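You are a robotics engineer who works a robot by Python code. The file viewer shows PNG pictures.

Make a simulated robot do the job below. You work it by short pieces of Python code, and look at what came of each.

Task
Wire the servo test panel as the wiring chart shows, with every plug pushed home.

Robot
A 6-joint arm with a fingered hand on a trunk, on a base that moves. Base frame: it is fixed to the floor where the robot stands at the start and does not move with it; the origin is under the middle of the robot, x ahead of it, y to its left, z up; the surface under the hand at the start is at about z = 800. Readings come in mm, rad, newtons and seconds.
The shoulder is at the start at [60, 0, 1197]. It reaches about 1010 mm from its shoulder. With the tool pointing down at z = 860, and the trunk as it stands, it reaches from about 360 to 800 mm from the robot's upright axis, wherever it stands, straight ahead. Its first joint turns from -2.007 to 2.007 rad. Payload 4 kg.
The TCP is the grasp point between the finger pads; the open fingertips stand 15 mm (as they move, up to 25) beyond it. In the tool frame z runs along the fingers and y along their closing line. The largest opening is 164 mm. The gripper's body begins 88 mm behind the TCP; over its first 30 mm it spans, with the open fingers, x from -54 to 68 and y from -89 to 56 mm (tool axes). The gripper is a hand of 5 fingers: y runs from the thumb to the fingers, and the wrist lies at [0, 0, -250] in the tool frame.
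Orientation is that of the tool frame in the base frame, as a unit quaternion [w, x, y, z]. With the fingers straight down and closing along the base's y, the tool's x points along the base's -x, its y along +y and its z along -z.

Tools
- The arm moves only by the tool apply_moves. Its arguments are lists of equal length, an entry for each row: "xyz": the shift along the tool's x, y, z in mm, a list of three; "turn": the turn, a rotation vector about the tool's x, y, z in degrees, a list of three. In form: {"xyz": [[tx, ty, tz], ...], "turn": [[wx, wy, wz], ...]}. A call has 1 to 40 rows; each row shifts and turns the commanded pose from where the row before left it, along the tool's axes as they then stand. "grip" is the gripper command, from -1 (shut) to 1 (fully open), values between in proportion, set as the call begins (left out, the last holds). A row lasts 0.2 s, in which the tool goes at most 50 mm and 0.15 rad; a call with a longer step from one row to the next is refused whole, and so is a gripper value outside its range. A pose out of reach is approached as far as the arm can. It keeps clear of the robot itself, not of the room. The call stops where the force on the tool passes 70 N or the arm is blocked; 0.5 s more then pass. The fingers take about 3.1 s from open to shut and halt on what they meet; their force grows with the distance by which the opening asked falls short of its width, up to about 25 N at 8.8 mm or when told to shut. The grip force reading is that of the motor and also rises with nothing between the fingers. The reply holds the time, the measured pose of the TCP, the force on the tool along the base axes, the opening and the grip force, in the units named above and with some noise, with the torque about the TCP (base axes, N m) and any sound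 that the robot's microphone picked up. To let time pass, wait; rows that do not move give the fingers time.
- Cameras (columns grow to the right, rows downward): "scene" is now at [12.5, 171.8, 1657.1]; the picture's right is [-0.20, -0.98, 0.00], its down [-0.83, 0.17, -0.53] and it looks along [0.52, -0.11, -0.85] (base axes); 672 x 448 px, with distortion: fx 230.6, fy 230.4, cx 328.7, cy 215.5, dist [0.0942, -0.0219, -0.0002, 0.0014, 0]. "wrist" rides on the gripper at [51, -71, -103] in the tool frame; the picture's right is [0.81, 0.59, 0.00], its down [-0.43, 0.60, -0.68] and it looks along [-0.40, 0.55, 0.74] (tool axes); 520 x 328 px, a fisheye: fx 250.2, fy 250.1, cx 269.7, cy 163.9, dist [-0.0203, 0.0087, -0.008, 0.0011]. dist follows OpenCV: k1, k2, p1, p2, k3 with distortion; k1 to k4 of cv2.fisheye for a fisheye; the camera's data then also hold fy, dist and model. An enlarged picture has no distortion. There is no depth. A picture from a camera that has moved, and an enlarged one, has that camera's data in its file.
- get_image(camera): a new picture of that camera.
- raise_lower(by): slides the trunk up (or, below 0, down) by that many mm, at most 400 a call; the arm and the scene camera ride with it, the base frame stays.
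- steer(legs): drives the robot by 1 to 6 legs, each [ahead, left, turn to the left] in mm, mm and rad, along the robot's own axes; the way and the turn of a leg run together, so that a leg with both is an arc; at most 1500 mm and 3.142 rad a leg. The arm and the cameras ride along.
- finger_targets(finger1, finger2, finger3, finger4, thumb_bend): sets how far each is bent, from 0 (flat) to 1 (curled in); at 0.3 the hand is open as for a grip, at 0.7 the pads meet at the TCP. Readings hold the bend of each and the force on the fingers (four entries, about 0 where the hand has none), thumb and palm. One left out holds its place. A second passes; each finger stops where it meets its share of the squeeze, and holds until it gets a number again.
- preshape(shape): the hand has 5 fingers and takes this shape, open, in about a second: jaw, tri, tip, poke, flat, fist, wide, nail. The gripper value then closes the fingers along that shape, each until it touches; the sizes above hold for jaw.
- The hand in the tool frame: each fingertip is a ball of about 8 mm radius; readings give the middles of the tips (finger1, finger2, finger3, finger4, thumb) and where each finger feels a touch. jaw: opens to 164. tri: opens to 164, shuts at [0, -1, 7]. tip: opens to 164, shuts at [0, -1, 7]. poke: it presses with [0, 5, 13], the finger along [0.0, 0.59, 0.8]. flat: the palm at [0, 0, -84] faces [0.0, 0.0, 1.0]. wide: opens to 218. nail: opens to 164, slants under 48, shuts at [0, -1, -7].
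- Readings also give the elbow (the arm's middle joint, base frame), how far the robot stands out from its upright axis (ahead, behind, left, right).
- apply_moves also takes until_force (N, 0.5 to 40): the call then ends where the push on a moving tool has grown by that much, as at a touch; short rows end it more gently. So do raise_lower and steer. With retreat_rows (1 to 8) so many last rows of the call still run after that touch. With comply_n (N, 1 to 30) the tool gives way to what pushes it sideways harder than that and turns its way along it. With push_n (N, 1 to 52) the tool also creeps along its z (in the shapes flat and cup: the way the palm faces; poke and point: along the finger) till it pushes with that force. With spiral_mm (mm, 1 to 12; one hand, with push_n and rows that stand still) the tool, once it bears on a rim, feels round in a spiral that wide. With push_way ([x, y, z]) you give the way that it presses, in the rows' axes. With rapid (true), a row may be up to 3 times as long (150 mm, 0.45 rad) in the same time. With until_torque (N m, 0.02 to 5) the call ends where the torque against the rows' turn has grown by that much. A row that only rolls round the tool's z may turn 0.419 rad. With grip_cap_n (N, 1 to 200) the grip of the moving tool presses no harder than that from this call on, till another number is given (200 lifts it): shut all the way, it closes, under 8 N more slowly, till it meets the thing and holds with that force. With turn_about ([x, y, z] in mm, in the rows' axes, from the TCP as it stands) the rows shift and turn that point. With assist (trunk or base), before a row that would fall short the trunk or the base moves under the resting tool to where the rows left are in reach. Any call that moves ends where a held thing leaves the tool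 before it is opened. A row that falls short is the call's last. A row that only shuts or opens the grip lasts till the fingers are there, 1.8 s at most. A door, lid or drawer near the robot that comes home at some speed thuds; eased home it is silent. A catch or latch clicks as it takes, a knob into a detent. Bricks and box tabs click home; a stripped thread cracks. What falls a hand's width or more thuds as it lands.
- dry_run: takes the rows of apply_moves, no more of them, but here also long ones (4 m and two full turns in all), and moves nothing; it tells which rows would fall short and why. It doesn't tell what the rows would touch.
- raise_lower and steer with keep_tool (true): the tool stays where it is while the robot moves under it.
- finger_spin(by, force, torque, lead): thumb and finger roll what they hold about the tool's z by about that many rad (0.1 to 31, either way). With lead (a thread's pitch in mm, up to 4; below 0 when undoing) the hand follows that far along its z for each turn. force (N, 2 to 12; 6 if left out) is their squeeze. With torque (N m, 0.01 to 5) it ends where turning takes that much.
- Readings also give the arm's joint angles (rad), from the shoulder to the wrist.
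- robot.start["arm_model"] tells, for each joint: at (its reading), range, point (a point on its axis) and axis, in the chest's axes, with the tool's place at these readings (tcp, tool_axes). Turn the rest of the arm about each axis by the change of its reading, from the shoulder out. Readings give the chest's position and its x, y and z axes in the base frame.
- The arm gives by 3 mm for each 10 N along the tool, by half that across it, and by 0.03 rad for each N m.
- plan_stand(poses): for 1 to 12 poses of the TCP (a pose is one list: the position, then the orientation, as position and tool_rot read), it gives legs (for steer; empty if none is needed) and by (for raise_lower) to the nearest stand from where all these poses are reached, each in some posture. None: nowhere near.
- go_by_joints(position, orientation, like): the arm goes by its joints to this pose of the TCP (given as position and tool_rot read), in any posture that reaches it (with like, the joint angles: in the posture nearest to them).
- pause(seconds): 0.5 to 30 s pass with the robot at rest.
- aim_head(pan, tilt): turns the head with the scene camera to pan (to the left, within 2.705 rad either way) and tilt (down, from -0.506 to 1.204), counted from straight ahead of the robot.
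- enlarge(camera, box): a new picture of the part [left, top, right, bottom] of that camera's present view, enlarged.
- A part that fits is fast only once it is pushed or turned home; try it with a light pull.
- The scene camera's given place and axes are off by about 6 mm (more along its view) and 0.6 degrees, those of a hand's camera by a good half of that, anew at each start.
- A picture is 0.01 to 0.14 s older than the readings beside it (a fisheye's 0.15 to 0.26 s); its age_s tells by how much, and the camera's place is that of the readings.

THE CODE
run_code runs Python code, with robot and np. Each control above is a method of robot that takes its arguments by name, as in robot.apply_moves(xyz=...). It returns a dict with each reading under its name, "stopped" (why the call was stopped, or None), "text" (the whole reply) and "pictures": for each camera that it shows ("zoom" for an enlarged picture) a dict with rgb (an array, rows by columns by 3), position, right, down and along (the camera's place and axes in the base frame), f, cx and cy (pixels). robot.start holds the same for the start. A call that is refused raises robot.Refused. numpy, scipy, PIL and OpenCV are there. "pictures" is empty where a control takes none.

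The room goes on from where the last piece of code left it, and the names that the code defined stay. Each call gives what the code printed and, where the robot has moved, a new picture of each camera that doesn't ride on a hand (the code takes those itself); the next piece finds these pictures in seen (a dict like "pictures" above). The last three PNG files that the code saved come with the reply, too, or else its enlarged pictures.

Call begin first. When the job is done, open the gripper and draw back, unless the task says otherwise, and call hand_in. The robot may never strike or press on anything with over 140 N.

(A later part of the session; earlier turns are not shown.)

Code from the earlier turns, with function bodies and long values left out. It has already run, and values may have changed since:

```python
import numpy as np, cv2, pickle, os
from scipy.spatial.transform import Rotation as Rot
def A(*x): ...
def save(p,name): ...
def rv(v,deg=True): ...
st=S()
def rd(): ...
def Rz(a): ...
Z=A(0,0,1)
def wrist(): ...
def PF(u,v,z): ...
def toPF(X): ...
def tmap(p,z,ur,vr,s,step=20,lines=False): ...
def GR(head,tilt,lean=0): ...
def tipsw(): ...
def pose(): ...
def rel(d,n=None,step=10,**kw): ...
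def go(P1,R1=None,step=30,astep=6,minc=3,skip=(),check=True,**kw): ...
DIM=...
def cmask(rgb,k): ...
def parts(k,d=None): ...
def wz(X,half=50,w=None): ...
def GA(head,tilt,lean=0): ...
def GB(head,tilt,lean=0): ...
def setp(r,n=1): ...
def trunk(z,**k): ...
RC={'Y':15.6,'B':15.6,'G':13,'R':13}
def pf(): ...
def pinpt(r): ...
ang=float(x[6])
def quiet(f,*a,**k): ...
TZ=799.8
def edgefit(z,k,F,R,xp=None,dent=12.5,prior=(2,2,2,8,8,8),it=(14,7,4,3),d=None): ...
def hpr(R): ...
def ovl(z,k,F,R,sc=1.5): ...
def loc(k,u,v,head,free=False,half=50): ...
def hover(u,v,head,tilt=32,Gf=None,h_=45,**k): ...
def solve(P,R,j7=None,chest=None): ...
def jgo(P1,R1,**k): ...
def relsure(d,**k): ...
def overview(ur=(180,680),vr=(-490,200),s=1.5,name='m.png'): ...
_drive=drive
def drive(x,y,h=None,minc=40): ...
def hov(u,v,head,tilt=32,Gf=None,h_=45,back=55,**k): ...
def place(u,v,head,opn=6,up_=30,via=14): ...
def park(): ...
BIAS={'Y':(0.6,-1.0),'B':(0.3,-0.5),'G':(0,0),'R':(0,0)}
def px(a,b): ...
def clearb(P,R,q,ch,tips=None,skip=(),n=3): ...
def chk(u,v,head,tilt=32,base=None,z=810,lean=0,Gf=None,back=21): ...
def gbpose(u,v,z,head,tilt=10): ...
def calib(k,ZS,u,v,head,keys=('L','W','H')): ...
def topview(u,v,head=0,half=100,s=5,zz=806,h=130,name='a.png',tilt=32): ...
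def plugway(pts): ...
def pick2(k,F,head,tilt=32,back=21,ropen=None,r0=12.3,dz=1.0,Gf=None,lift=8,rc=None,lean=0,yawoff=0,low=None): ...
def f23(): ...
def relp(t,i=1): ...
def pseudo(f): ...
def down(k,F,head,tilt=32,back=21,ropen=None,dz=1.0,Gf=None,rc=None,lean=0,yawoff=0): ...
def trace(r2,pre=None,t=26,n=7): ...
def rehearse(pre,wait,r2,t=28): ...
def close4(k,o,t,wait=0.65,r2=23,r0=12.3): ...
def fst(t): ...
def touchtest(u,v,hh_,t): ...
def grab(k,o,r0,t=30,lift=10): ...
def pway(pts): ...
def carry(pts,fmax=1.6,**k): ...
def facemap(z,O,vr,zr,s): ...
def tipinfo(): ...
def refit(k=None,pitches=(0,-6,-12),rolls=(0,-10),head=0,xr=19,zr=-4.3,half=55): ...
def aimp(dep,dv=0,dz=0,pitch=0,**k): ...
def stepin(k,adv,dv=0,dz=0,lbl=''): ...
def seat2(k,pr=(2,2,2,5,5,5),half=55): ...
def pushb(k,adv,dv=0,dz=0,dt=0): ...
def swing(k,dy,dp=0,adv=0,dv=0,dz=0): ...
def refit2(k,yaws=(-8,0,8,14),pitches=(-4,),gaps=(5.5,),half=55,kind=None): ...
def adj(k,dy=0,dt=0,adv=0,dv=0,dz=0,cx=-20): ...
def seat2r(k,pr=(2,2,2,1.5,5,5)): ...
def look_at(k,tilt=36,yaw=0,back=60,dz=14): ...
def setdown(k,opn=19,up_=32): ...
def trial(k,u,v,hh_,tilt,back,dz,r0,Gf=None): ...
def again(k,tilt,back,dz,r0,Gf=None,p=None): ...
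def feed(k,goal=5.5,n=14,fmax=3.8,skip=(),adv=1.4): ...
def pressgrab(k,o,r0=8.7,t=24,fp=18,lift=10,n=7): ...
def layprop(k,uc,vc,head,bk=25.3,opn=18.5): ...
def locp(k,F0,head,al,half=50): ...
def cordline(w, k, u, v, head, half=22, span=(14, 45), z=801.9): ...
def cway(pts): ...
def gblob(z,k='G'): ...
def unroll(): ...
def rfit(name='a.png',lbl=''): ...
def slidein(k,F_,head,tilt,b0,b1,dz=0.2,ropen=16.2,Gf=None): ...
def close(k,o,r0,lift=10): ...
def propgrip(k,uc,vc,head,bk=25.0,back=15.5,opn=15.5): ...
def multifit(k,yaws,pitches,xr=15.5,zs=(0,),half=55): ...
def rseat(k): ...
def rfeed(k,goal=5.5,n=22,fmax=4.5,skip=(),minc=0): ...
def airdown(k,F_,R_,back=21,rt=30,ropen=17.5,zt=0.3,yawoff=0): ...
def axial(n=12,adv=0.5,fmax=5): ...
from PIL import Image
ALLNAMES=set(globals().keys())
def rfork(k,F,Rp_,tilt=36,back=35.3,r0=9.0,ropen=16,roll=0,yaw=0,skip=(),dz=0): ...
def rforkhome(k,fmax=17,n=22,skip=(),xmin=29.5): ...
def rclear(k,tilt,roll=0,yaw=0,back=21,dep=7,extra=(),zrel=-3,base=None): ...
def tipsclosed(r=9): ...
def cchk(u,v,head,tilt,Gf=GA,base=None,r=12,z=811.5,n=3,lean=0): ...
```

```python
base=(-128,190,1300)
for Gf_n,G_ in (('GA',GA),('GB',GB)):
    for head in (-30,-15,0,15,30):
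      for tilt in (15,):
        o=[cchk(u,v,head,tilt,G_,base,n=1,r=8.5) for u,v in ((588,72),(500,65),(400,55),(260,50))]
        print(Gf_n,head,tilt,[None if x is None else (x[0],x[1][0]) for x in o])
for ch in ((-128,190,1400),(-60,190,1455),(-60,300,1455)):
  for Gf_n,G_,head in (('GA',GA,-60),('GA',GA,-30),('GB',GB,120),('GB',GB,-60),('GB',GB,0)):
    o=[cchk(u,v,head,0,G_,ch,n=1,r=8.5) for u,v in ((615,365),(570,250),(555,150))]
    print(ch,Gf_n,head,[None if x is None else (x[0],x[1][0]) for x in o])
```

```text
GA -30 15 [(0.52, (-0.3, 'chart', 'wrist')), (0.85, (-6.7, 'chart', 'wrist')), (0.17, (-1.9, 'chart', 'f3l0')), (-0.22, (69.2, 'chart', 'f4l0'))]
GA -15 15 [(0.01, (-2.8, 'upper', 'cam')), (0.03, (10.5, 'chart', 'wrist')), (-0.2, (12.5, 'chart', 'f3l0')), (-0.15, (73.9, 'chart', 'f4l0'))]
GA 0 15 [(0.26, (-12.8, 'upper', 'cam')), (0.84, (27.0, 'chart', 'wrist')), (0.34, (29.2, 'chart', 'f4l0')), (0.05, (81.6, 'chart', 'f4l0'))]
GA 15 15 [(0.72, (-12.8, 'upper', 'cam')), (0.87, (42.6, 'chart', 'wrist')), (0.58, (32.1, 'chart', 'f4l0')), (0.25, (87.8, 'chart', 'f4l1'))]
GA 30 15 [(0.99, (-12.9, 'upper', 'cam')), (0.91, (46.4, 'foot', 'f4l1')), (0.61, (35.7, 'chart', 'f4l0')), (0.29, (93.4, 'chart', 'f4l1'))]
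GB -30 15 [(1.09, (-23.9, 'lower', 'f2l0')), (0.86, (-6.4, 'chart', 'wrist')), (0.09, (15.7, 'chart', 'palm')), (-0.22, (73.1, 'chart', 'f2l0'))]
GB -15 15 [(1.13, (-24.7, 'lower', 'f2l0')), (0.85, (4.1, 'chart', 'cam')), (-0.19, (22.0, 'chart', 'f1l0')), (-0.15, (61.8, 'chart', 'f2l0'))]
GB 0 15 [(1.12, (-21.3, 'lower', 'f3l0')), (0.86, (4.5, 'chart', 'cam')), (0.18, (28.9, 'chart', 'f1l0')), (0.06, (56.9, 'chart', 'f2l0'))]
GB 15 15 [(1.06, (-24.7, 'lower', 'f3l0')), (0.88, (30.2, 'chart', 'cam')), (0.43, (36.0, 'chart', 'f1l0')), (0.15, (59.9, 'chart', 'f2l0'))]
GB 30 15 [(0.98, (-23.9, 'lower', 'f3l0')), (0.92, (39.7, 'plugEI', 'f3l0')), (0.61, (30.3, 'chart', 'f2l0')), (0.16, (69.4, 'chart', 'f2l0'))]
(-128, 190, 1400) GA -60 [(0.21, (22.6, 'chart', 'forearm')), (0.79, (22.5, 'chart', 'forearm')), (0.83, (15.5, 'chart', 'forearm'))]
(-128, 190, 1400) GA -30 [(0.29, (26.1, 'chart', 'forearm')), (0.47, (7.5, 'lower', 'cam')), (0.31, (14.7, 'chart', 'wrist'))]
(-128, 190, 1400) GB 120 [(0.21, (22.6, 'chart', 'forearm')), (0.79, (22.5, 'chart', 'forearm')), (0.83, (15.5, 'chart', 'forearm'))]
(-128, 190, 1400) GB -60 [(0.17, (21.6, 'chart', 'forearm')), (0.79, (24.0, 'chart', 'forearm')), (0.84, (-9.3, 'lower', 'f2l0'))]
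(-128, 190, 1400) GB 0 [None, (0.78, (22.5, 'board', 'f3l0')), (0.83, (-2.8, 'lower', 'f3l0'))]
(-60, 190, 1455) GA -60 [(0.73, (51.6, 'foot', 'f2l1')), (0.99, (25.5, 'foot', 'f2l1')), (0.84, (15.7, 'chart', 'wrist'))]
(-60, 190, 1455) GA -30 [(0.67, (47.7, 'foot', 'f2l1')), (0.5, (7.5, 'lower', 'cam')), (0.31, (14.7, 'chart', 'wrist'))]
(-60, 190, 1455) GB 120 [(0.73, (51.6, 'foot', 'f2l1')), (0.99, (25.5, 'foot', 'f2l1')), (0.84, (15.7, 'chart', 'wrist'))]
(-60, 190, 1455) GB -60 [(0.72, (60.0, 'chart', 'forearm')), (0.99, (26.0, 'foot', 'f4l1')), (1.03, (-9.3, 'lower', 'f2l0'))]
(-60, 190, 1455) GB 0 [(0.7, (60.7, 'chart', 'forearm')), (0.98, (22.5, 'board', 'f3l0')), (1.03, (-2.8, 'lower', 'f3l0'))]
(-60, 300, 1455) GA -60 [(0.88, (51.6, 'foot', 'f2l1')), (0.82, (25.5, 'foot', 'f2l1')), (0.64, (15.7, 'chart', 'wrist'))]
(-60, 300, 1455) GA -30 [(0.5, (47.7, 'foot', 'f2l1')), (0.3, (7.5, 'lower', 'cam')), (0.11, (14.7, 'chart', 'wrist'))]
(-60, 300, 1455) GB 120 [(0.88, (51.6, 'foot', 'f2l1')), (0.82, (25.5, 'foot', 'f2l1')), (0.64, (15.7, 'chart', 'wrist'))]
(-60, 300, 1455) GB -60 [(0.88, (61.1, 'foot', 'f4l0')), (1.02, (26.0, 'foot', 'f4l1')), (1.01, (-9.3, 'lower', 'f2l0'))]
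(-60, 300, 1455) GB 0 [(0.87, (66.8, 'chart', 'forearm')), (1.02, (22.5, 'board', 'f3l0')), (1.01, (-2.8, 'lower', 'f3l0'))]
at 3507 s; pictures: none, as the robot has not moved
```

```python
print([cchk(u,v,25,26,GA,(-128,190,1300),n=2,r=8.5)[:2] for u,v in ((588,72),(500,65),(400,55),(290,50))])
drive(-128,190); trunk(1300)
robot.aim_head(pan=-0.1,tilt=1.1); rd()
setp(9)
R=GA(25,26)
jgo(PF(480,0,1000)-R@pinpt(9),R); go(PF(555,65,850)-R@pinpt(9),R); rd()
w=wrist(); Image.fromarray(w['rgb']).resize((1040,656),Image.LANCZOS).save('b.png')
print(pseudo(topview)); print(pseudo(tmap))
```

```text
[(1.09, [(-13.9, 'upper', 'cam'), (-2.8, 'lower', 'cam')]), (0.81, [(46.9, 'foot', 'f4l1'), (54.3, 'chart', 'palm')]), (0.55, [(36.6, 'chart', 'f4l0'), (55.7, 'foot', 'f4l1')]), (0.32, [(74.1, 'chart', 'f4l1'), (76.5, 'foot', 'f4l1')])]
drive None [-128.4, 189.9, 0.018]
trunk None [-128.1, 190.6, 1298.8]
  GA head, tilt ()2 =>R PF u, v TZ h + ()3 R pinpt 15 ()1 @ - hd head ()1 75 * - np .cross|self Z hd head ()1 ()2 25 * + =>P jgo P, R ()2 rd ()0
  wz PF u, v zz ()3 min 160 half 250 * h 120 + / 1.35 * ()2 ()2 =>z save tmap z, zz u, half - u, half + tup2 v, half - v, half + tup2 s 10 False ()7 name ()2 z ret 
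  vr 1 [] neg vr 0 [] neg tup2 =>a, ur 1 [] neg ur 0 [] neg tup2 =>b
  grid rectify p Z z * L neg N neg a, b s ()7 a, b s, step -1 -1 lines ('lines',) ()8 ret
at 3521 s; pictures: scene, b.png
```

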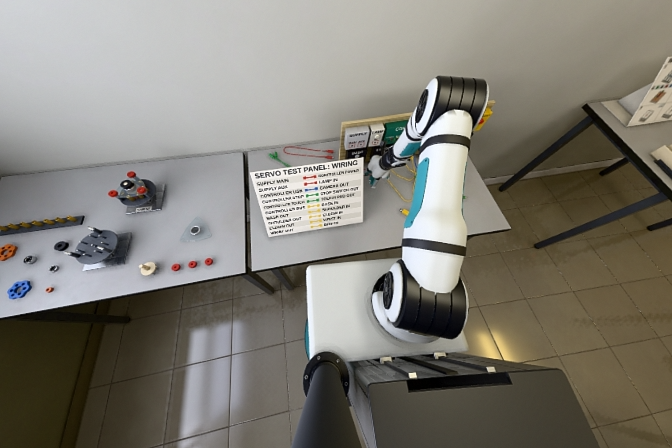

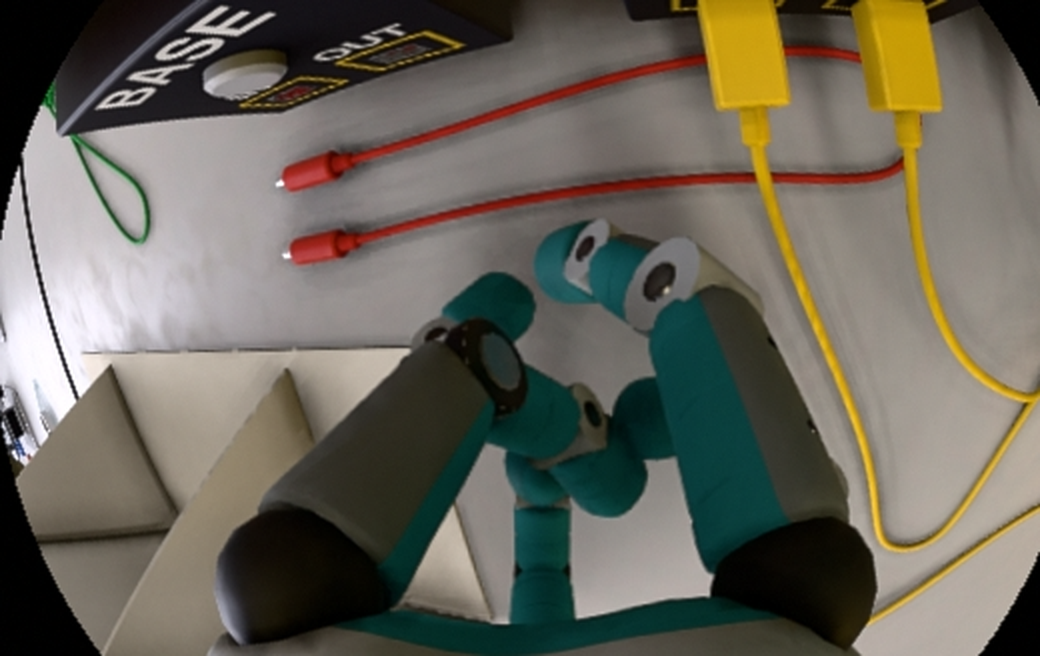

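```python
save(tmap(w,802,(480,660),(-100,230),3.5,20,True),'a.png')
for hh_,t_ in ((15,35),(10,32),(20,38)):
    print(hh_,t_,[cchk(u,v,hh_,t_,GA,n=2,r=8.5)[:2] for u,v in ((588,72),(500,65),(400,55),(290,50))])
```

```text
15 35 [(0.8, [(4.9, 'plugEI', 'f1l0'), (14.3, 'upper', 'cam')]), (0.56, [(44.2, 'foot', 'f3l0'), (47.1, 'chart', 'palm')]), (0.48, [(34.9, 'chart', 'f4l0'), (54.0, 'foot', 'f4l1')]), (0.28, [(72.1, 'chart', 'f4l1'), (74.5, 'foot', 'f4l1')])]
10 32 [(0.75, [(6.6, 'plugEI', 'f1l0'), (12.0, 'upper', 'cam')]), (0.45, [(37.8, 'foot', 'f3l0'), (45.4, 'chart', 'palm')]), (0.35, [(32.8, 'chart', 'f4l0'), (48.9, 'foot', 'f3l0')]), (0.25, [(70.2, 'chart', 'f4l1'), (72.6, 'foot', 'f4l1')])]
20 38 [(0.87, [(3.4, 'plugEI', 'f1l0'), (16.4, 'upper', 'cam')]), (0.68, [(46.7, 'foot', 'f4l1'), (50.9, 'chart', 'palm')]), (0.5, [(36.8, 'chart', 'f4l0'), (55.6, 'foot', 'f4l1')]), (0.31, [(74.2, 'chart', 'f4l1'), (76.6, 'foot', 'f4l1')])]
at 3521 s; pictures: a.png
```

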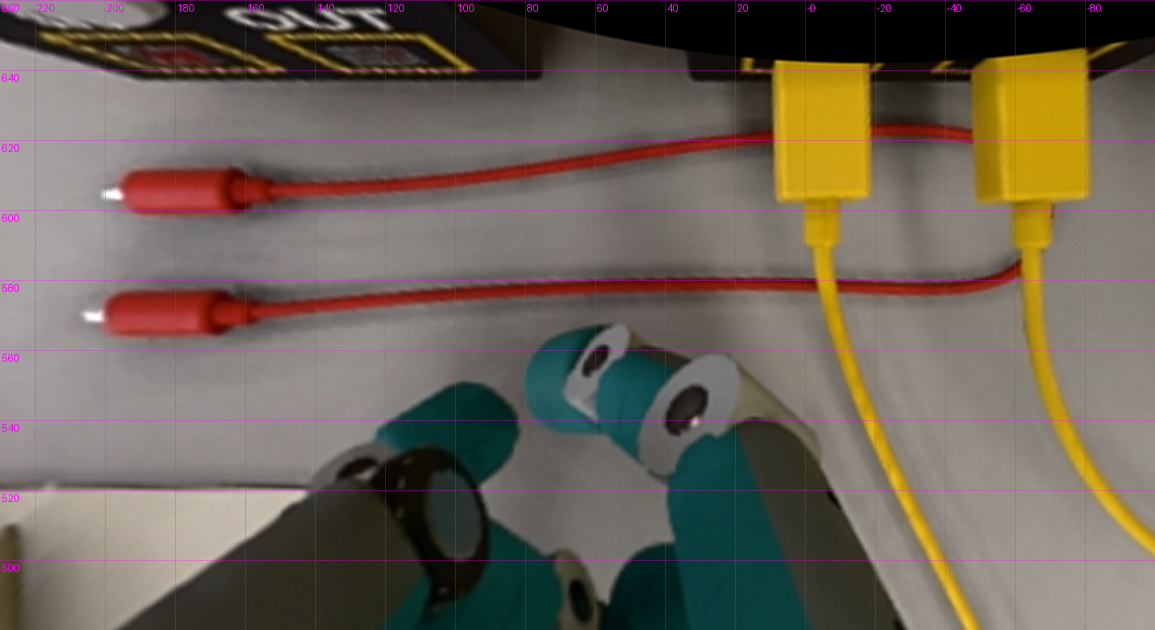

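```python
def wview(name='b.png'):
    w=wrist(); Image.fromarray(w['rgb']).resize((1040,656),Image.LANCZOS).save(name); return w
def touchdown(maxd=14,f=1.3,back=0.35):
    r=quiet(rel,-Z*maxd,step=0.8,until_force=f); relsure(Z*back,n=1,filt=0); rd()
    zs=[round(toPF(t)[2]-TZ,1) for t in tipsw()[0:4:3]]
    return zs
def tipuv():
    P,R=pose(); return toPF(P+R@pinpt(9))
def slide(pts,seg=45,fmax=4.0,minc=2,skip=('table',)):
    # pts: (u,v[,R]); fingertips skim the table
    for p in pts:
        a=tipuv(); P0,R0=pose(); R1=p[2] if len(p)>2 else R0
        d=A(p[0]-a[0],p[1]-a[1]); w_=Rot.from_matrix(R0.T@R1).as_rotvec()
        n=max(1,int(np.ceil(max(np.linalg.norm(d)/seg,np.degrees(np.linalg.norm(w_))/15))))
        for i in range(1,n+1):
            Ri=R0@rv(w_*i/n,False); zc=tipuv()[2]
            Pi=PF(a[0]+d[0]*i/n,a[1]+d[1]*i/n,zc)-Ri@pinpt(9)
            r=quiet(go,Pi,Ri,step=5,astep=2,minc=minc,skip=skip,until_force=fmax); stp=r['stopped'] if r else None
            rd(); f=toPF(st.r['mean force'])
            if stp: print('stopped',stp,np.round(tipuv(),1),np.round(f,1),pf()); return False
            if f[2]>1.6: relsure(Z*min(1.0,0.25*f[2]),n=1,filt=0)
            elif f[2]<0.25: touchdown(3,0.9,0.3)
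        print(np.round(tipuv(),1),np.round(f,1),pf())
    return True
assert not ({'wview','touchdown','tipuv','slide'}&ALLNAMES)
R=GA(9,33); go(PF(570,76,835)-R@pinpt(9),R,step=8,astep=4); go(PF(594,78,820)-R@pinpt(9),R,step=5,skip=('table',))
print(touchdown()); wview('a.png')
slide([(500,70)]); wview()
```

```text
[np.float64(11.1), np.float64(11.6)]
stopped stopped in row 7: the force on the tool changed by as much as was asked; the commanded pose now lies on the row's line, as far along as the tool got [566.7  74.  810. ] [-0.3 -0.4  1.3] (0.2, 0.4)
at 3531 s; pictures: scene, a.png, b.png
```

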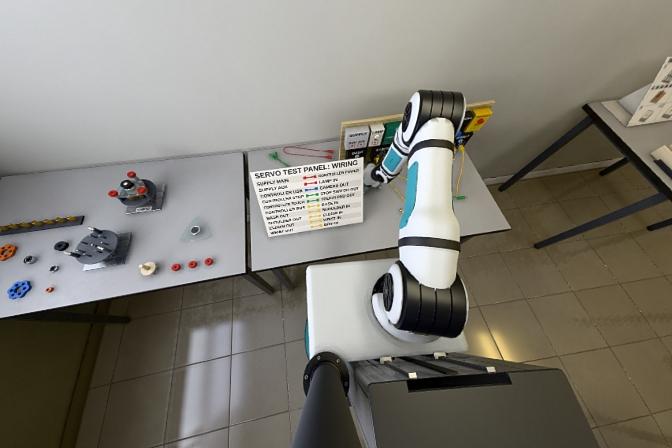

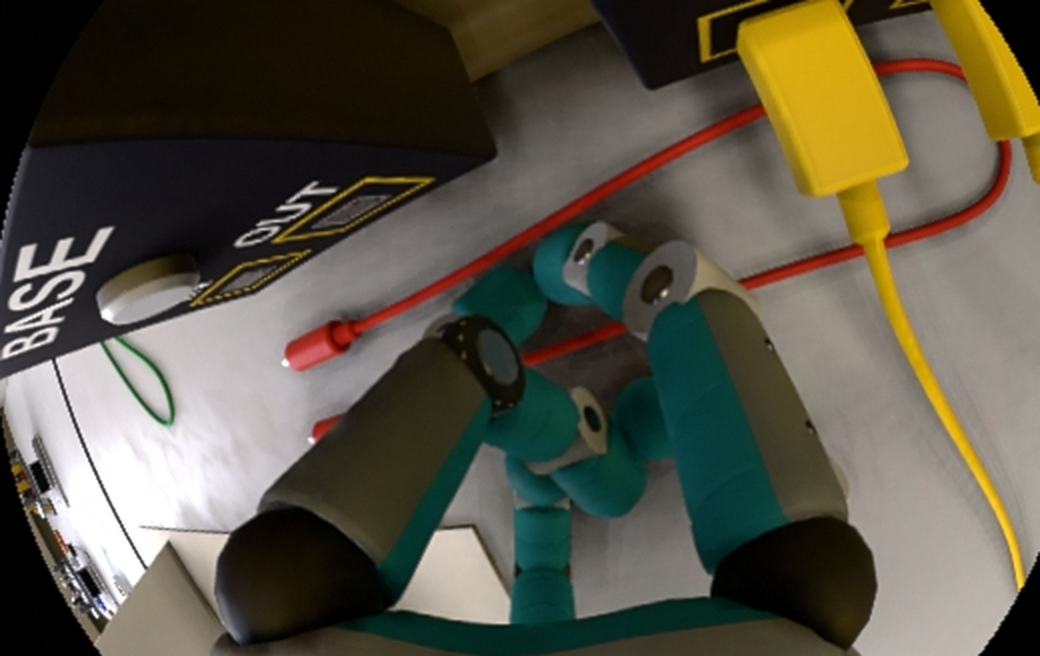

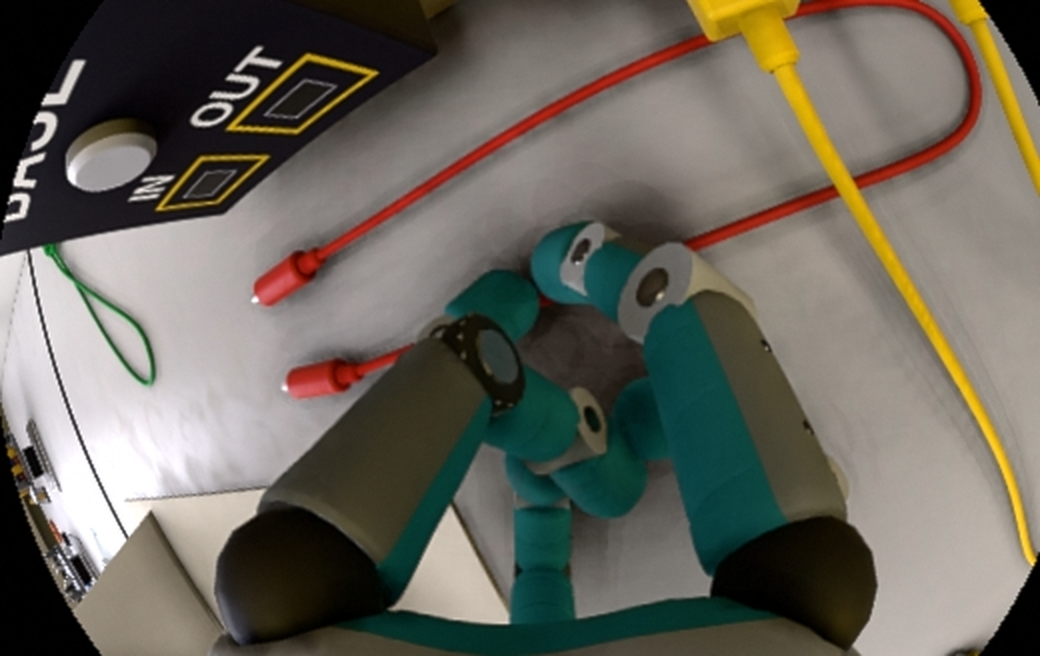

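```python
slide([(530,72)],fmax=8); wview('a.png')
slide([(480,66)],fmax=8); wview()
```

```text
[529.9  72.4 809.9] [-0.1 -0.   0.3] (0.1, 0.1)
[480.1  65.9 810.4] [ 0.  -0.1  0.3] (0.0, 0.0)
at 3540 s; pictures: scene, a.png, b.png
```

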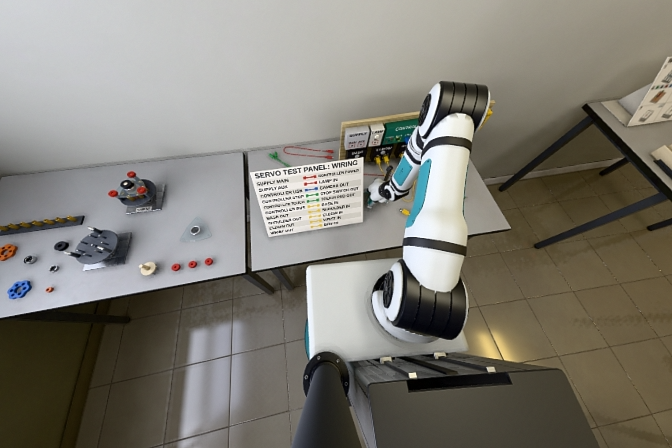

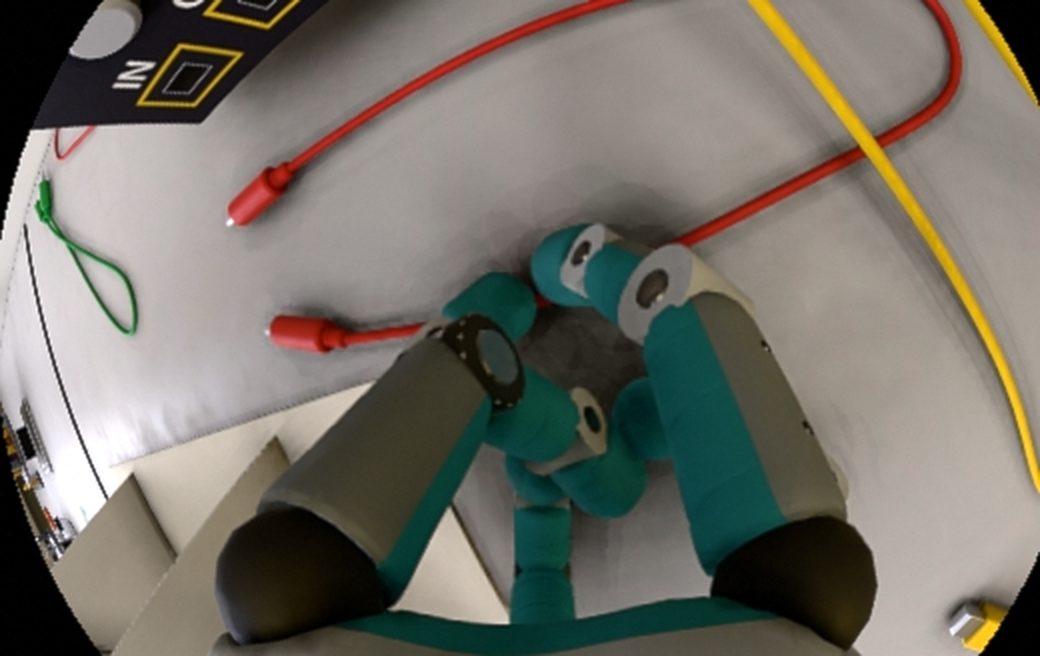

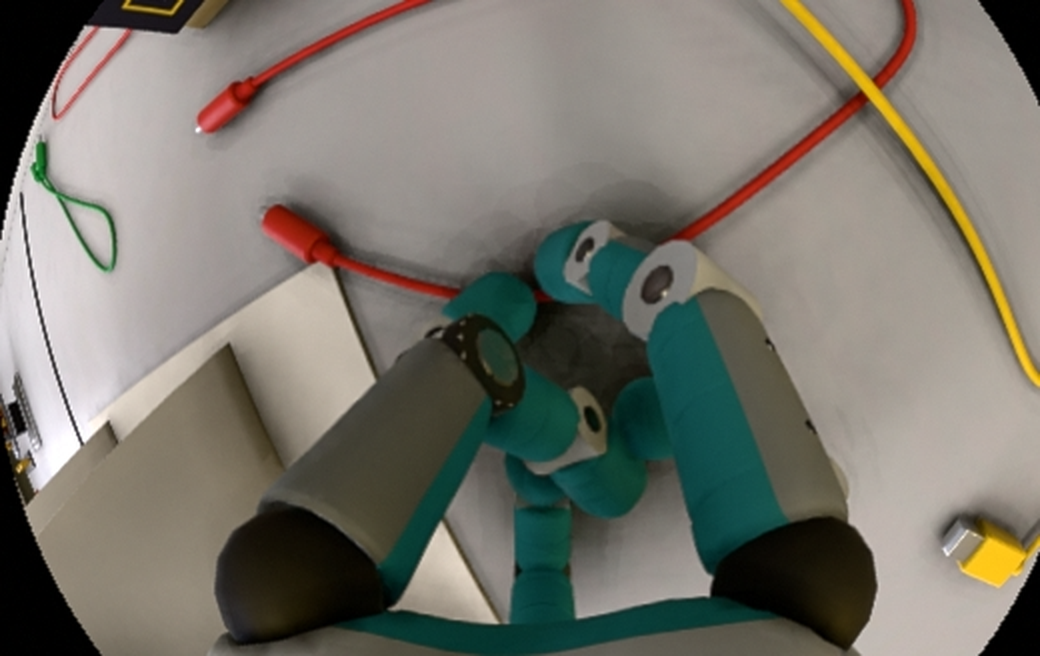

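```python
slide([(462,42),(430,36)],fmax=8); wview('a.png')
slide([(330,45,GA(20,30))],fmax=8); wview()
```

```text
[461.8  42.1 810.5] [ 0.  -0.1  0.5] (0.0, 0.1)
[429.7  35.5 809.7] [0.2 0.4 0. ] (0.2, 0.0)
[329.6  44.4 810.4] [-0.1 -0.  -0.2] (0.1, 0.0)
at 3558 s; pictures: scene, a.png, b.png
```

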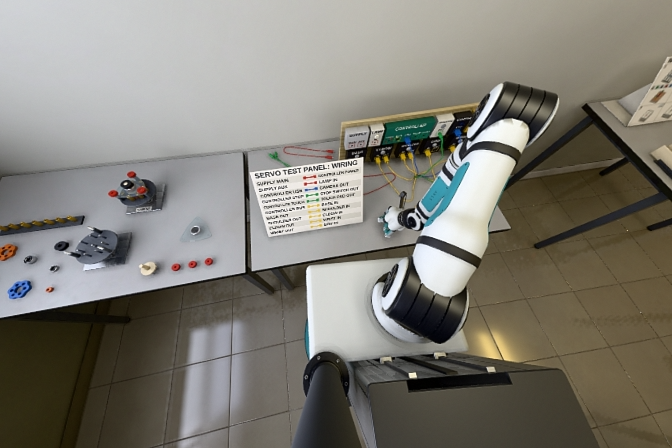

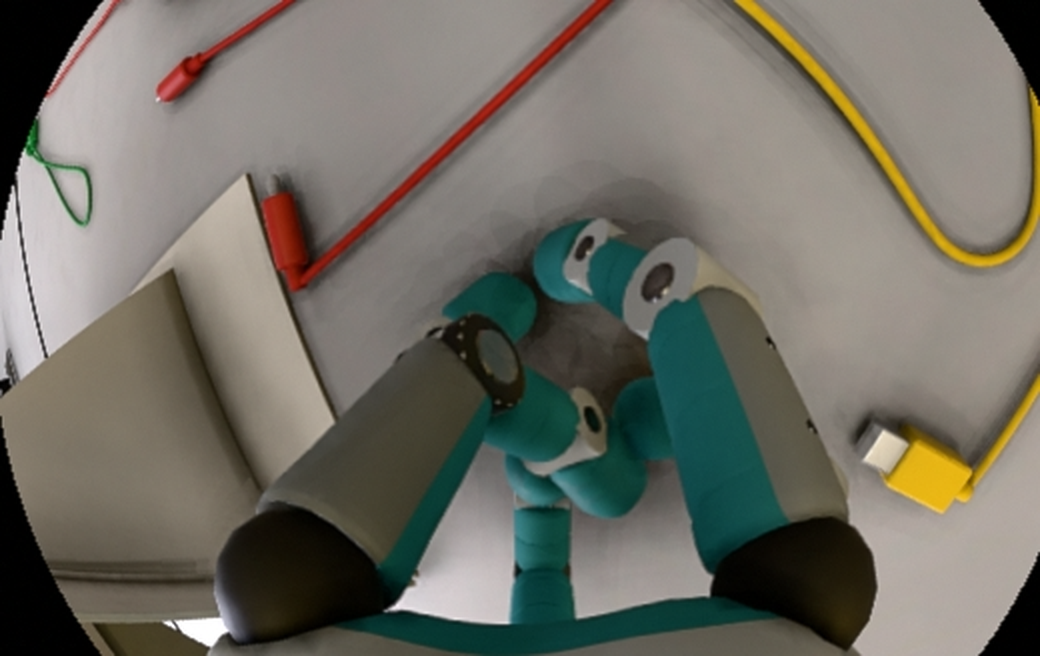

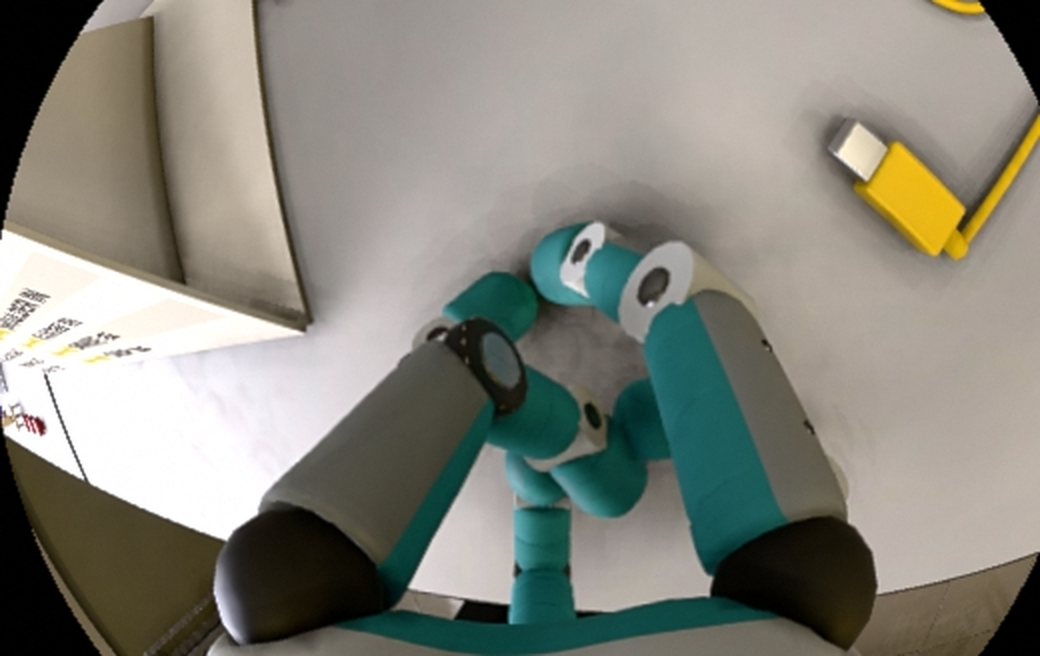

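```python
rel(Z*40,step=15)
R=GA(15,25); go(PF(440,20,930)-R@pinpt(9),R); rd()
w=wview('b.png'); save(tmap(w,802,(400,660),(-120,230),3.2,20,True),'a.png')
```

```text
at 3562 s; pictures: scene, b.png, a.png
```

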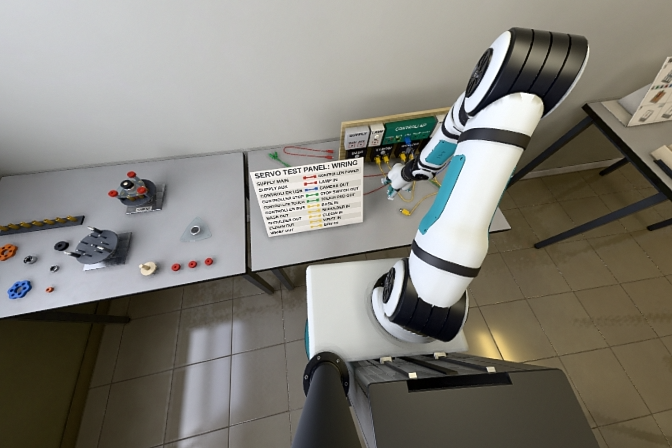

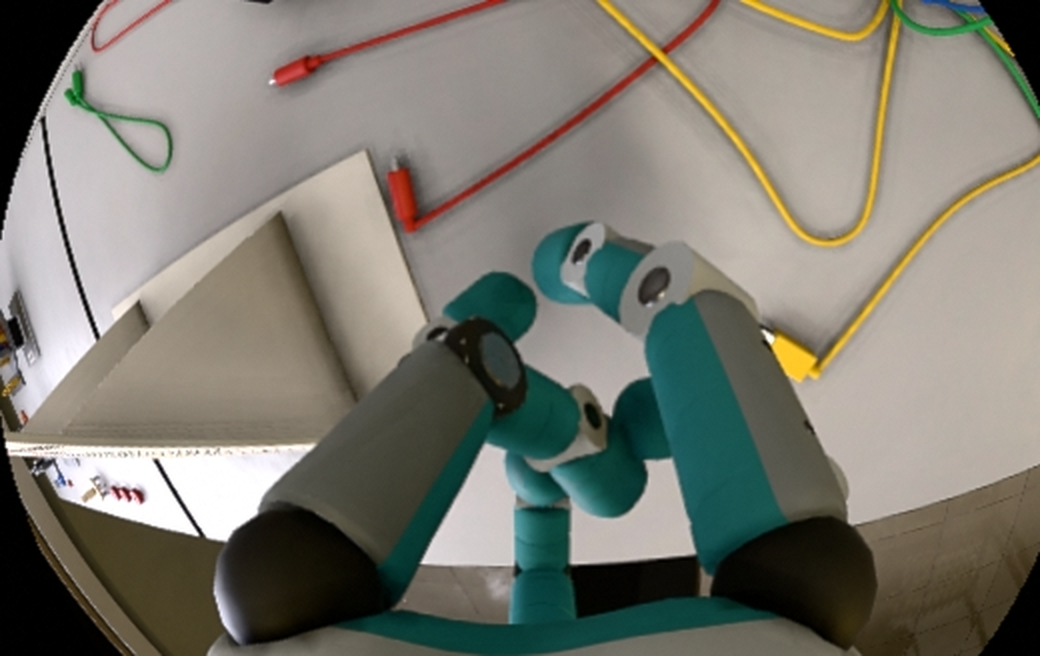

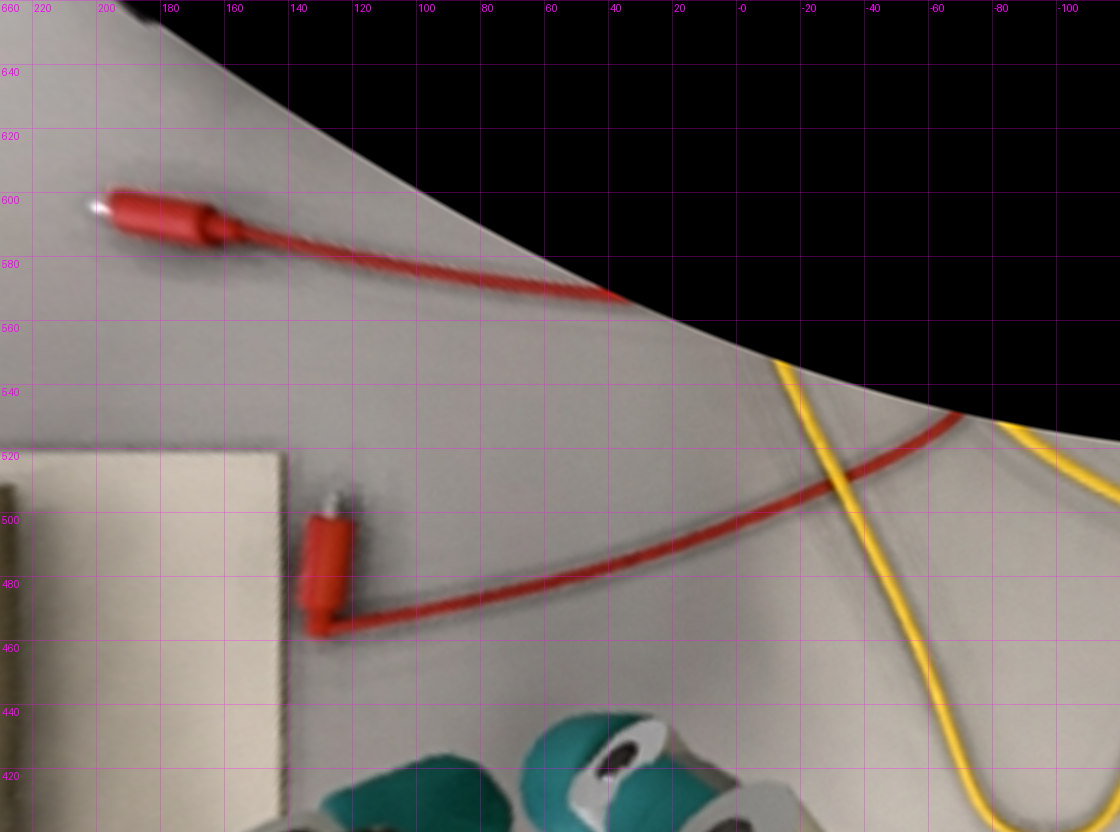

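```python
print(DIM['R'],DIM['G'],RC,BIAS); print(pseudo(calib)); print(pseudo(parts)); print(pseudo(cmask))
ZS=[wz(PF(488,128,806),40)]
R=GA(20,15); go(PF(470,62,850)-R@pinpt(9),R); rd(); ZS.append(wz(PF(488,128,806),55))
Image.fromarray(np.hstack([z['rgb'] for z in ZS])).save('a.png')
```

```text
{'L': 26.0, 'W': 12, 'H': 12, 'Lm': 10, 'Wm': 5.5, 'Hm': 5.5, 'round': True} {'L': 28.23, 'W': 13.07, 'H': 13.07, 'Lm': 14.1, 'Wm': 3.5, 'Hm': 3.5, 'round': True} {'Y': 15.6, 'B': 15.6, 'G': 13.6, 'R': 13} {'Y': (0.6, -1.0), 'B': (0.8, -0.7), 'G': (0.7, -0.8), 'R': (0.7, -0.8)}
  swap swap
  dict DIM k [] ()1 =>d0 len ZS ()1 =>n
  d0 keys tup2 <fn> set_func =>dd
  len keys ()1 =>nk
  dd nk tup2 <fn> set_func =>par
  fitplug ZS k par keys get_iter c swap lis0 swap get_iter for_iter =>c d0 c [] list_app J end_for swap =>c u, v head lis3 + None occl 6 ('it',) ()7 unpack_s =>x, q =>m print 'coarse' x, q m ()4 swap =>c reraise
  par x ()1 unpack_s =>F0 =>R0 =>d np .r_ x None nk binary_s np .zeros|self 6 n * ()1 tup2 [] =>x
  range 3 ()1 get_iter for_iter =>it end_for
  dd x ()1 =>d lis0 =>data
  enumerate ZS ()1 get_iter for_iter unpack_s =>i, z end_for
  x nk 6 i * + nk 6 i * + 6 + binary_s =>y edgefit z k F0 R0 y None 3 binary_s @ + R0 rv y 3 None binary_s ()1 @ d (1, 1, 0.5, 1, 1, 3) (7, 4, 3) ('d', 'prior', 'it') ()7 unpack_s =>F1 =>R1 =>inf z 'pts' [] =>tg
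  silpts z k F1 R1 d 1 ('sp',) ()6 =>sp sp None None sli2 0 tup2 [] .astype|self int ()1 =>I sp None None sli2 1 tup2 [] .astype|self int ()1 =>J sp None None sli2 2 3 sli2 tup2 [] =>t parts k d ()2 0 [] =>b
  proj z F1 b I [] 1 t - * b J [] t * + R1 .T @ + ()2 =>uv np .linalg .norm|self tg None None sli2 None tup2 [] uv None [] - 2 ('axis',) ()2 .argmin|self 1 ()1 =>j I j [] J j [] t j [] =>t =>J =>I
  proj z F1 b J [] R1 .T @ + ()2 proj z F1 b I [] R1 .T @ + ()2 - =>e np .stack|self e None None sli2 1 tup2 [] e None None sli2 0 tup2 [] neg lis2 1 ()2 =>nn nn np .linalg .norm|self nn 1 ('axis',) ()2 None None sli2 None tup2 [] 1e-09 + /= =>nn
  data .append|self I J t tg nn np .linalg .norm|self F1 z 'position' [] - ()1 z 'f' [] / tup6 ()1 J
  F0 R0 ZS data dd k nk tup7 <fn> set_func =>f
  least_squares f x 'cauchy' ('loss',) ()3 =>s s .x =>x J
  print 'fine' x None nk binary_s np .median|self abs f x ()1 ()1 ()1 0.1 * ()3 print x nk None binary_s .reshape|self -1 6 ()2 ()1
  dd x ()1 x nk None binary_s .reshape|self -1 6 ()2 get_iter y swap lis0 swap get_iter for_iter =>y F0 R0 y None 3 binary_s @ + R0 rv y 3 None binary_s ()1 @ tup2 list_app J end_for swap =>y tup2 ret  swap =>y reraise
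  d copy to_bool JT DIM k [] =>d, d .get|self 'c' 0.8 ()2 =>c
  d 'round' [] to_bool JF cylpts d 'L' [] neg 0 d 'W' [] 2 / c ()4 cylpts 0 d 'Lm' [] d 'Wm' [] 2 / ()3 cylpts d 'L' [] neg 11 - d 'L' [] neg 3.6 ()3 tup3 ret 
  boxpts d 'L' [] neg 0 d 'W' [] d 'H' [] c ()5 boxpts 0 d 'Lm' [] d 'Wm' [] d 'Hm' [] ()4 cylpts d 'L' [] neg 11 - d 'L' [] neg 3.6 ()3 tup3 ret 
  swap
  cv2 .cvtColor|self cv2 .GaussianBlur|self rgb (3, 3) 0 ()3 cv2 .COLOR_RGB2HSV ()2 =>hsv range 3 ()1 get_iter i swap lis0 swap get_iter for_iter =>i, hsv Ellipsis i tup2 [] .astype|self int ()1 list_app J end_for swap =>i unpack_s =>H, S_ =>V_ swap =>i reraise
  k 'Y' bool(==) JF H 17 >= H 32 <= & S_ 175 > & V_ 45 > & =>m
  k 'B' bool(==) JF H 100 >= H 120 <= & S_ 120 > & V_ 25 > & =>m
  k 'G' bool(==) JF H 52 >= H 74 <= & S_ 120 > & V_ 20 > & =>m
  k 'R' bool(==) JF H 8 <= H 172 >= | S_ 140 > & V_ 30 > & =>m
  m ret
at 3564 s; pictures: scene, a.png
```

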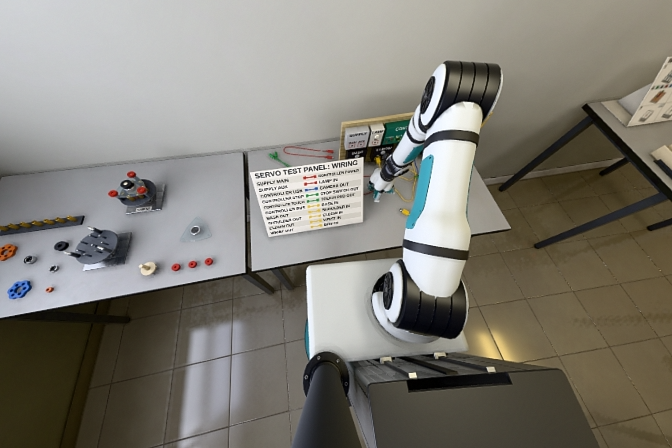

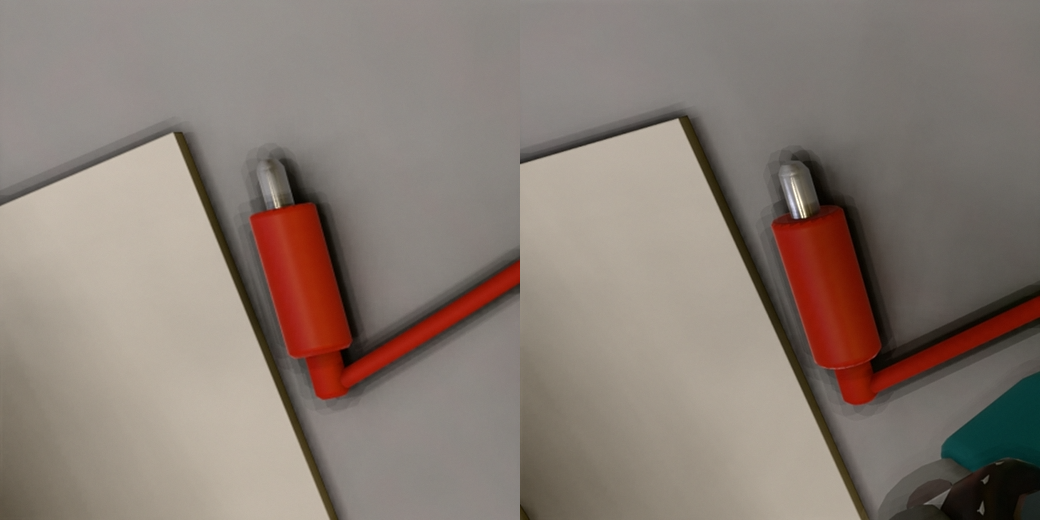

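```python
DIM['R']=dict(DIM['G']); DIM['R'].update(Lm=10.0,Wm=5.5,Hm=5.5); RC['R']=13.6
ims=[]
for z in ZS:
    F1,R1,inf=edgefit(z,'R',PF(499,128,806.3),Rz(ang-3),prior=(5,5,3,0.01,2,8),it=(24,14,7,4,3))
    print(np.round(toPF(F1),1),hpr(R1),inf['n'],inf['rms']); ims.append(np.asarray(ovl(z,'R',F1,R1,2.4))[250:1050,330:930])
Image.fromarray(np.hstack(ims)).save('a.png')
for G_,nm in ((GA,'GA'),(GB,'GB')):
  for t_ in (0,10):
    for le in (0,-8,8):
        print(nm,t_,le,[ (lambda o:(o[0],o[2][:2] if o[2] else None))(chk(596,195,80,t_,Gf=G_,back=18,lean=le,base=b)) for b in ((-60,190,1400),)])
```

```text
[500.2 124.7 802.5] [-7.22 -0.67  0.02] 182 0.018
[499.2 124.6 804.4] [-6.48  0.75 -0.02] 169 0.016
GA 0 0 [(0.94, [(-12.3, 'upper', 'wrist'), (-9.3, 'lower', 'f2l0')])]
GA 0 -8 [(1.17, [(-2.3, 'lower', 'f2l0'), (0.2, 'knob', 'f2l0')])]
GA 0 8 [(0.69, [(-33.6, 'upper', 'neck'), (-24.0, 'board', 'wrist')])]
GA 10 0 [(0.94, [(-13.6, 'lower', 'palm'), (-8.5, 'upper', 'wrist')])]
GA 10 -8 [(1.15, [(-2.7, 'lower', 'f2l0'), (0.1, 'table', 'f4l2')])]
GA 10 8 [(0.7, [(-35.0, 'upper', 'wrist'), (-18.4, 'knob', 'palm')])]
GB 0 0 [(0.94, [(-11.6, 'upper', 'wrist'), (-9.2, 'lower', 'palm')])]
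GB 0 -8 [(1.17, [(-4.5, 'lower', 'f4l0'), (0.5, 'table', 'f1l2')])]
GB 0 8 [(0.69, [(-30.3, 'upper', 'wrist'), (-25.6, 'board', 'wrist')])]
GB 10 0 [(0.94, [(-16.8, 'lower', 'f4l0'), (-9.2, 'upper', 'wrist')])]
GB 10 -8 [(0.88, [(-11.5, 'lower', 'f4l0'), (0.7, 'table', 'f1l2')])]
GB 10 8 [(0.7, [(-34.0, 'upper', 'wrist'), (-29.8, 'lower', 'palm')])]
at 3564 s; pictures: a.png
```

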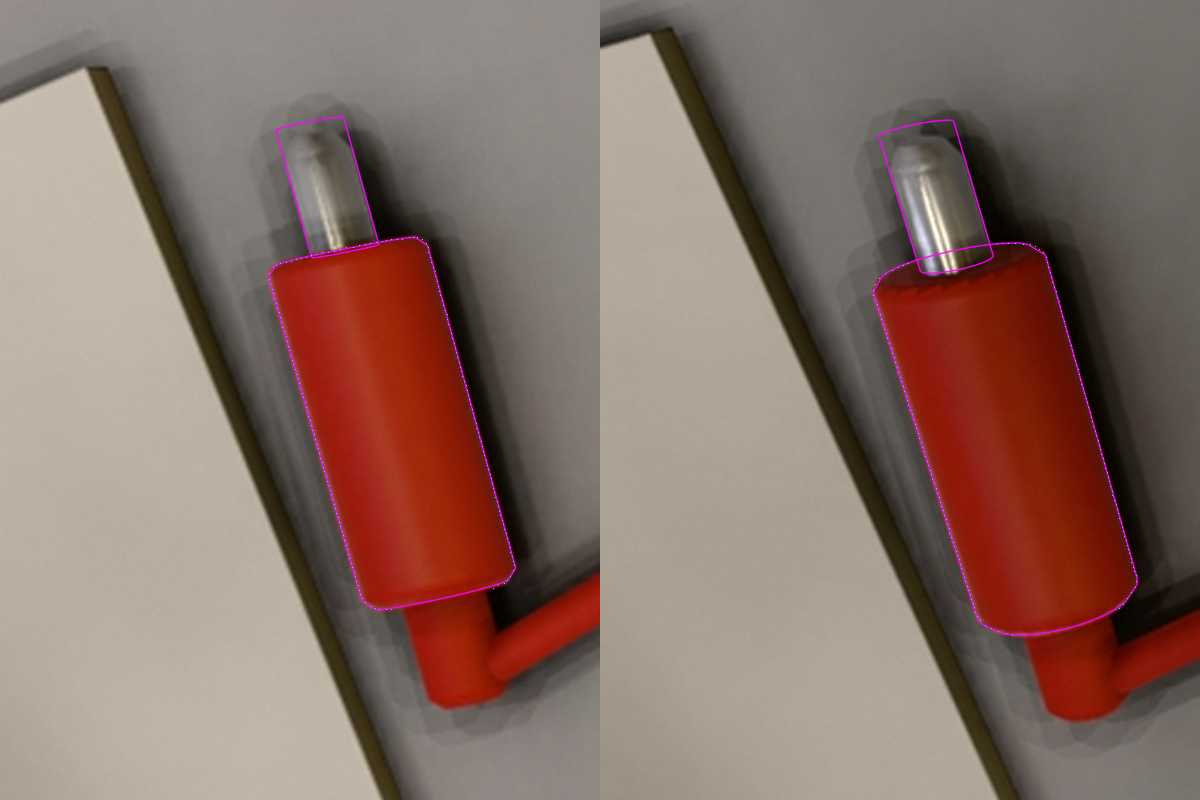

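```python
DIM['R']['Lm']=9.5
print(pseudo(cordline))
R=GA(100,10); print(cchk(478,55,100,10))
setp(15); go(PF(460,30,870)-R@pinpt(9),R,astep=7); go(PF(478,52,835)-R@pinpt(9),R); rd()
w=wview('b.png'); save(tmap(w,802,(420,540),(0,150),6,10,True),'a.png')
```

```text
hd head ()1 =>a np .cross|self Z a ()2 =>b PF u, v z ()3 =>O np .arange|self -60 15 0.25 ()3 =>ss lis0 =>pts
  cmask w 'rgb' [] k ()2 .astype|self np .float32 ()1 =>m
  np .r_ np .arange|self span 1 [] neg span 0 [] neg 1.0 ()3 np .arange|self span 0 [] span 1 [] 1.0 ()3 tup2 [] get_iter for_iter =>t end_for
  proj w, O ss None None sli2 None tup2 [] a * + t, b * + ()2 =>uv, uv None None sli2 0 tup2 [] 1 > uv None None sli2 0 tup2 [] m .shape 1 [] 2 - < & uv None None sli2 1 tup2 [] 1 > & uv None None sli2 1 tup2 [] m .shape 0 [] 2 - < & =>ok
  np .zeros|self len ss ()1 ()1 =>val m, uv ok 1 tup2 [] .round|self ()0 .astype|self int ()1 uv ok 0 tup2 [] .round|self ()0 .astype|self int ()1 tup2 [] val ok =>
  val .sum|self ()0 0.25 * =>wd
  2.5 wd swap copy bool(<) JF 6.5 bool(<) JT J J J np .ptp|self ss val 0 > [] ()1 7 bool(<) JT J pts .append|self t, ss val 0 > [] .mean|self ()0 tup2 ()1 J
  A pts ()1 =>pts np .polyfit|self pts None None sli2 0 tup2 [] pts None None sli2 1 tup2 [] 1 ()3 =>c c 1 [] neg np .degrees|self np .arctan|self c 0 [] ()1 ()1 len pts ()1 np .std|self pts None None sli2 1 tup2 [] np .polyval|self c pts None None sli2 0 tup2 [] ()2 - ()1 tup4 ret 
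(0.81, [(53.2, 'plugEI', 'f2l0'), (55.8, 'plugEO', 'f2l0'), (70.1, 'foot', 'f1l1')], array([0.3, 1.2, 0. , 1.5, 0.3, 0.6, 0.8]))
at 3570 s; pictures: scene, b.png, a.png
```

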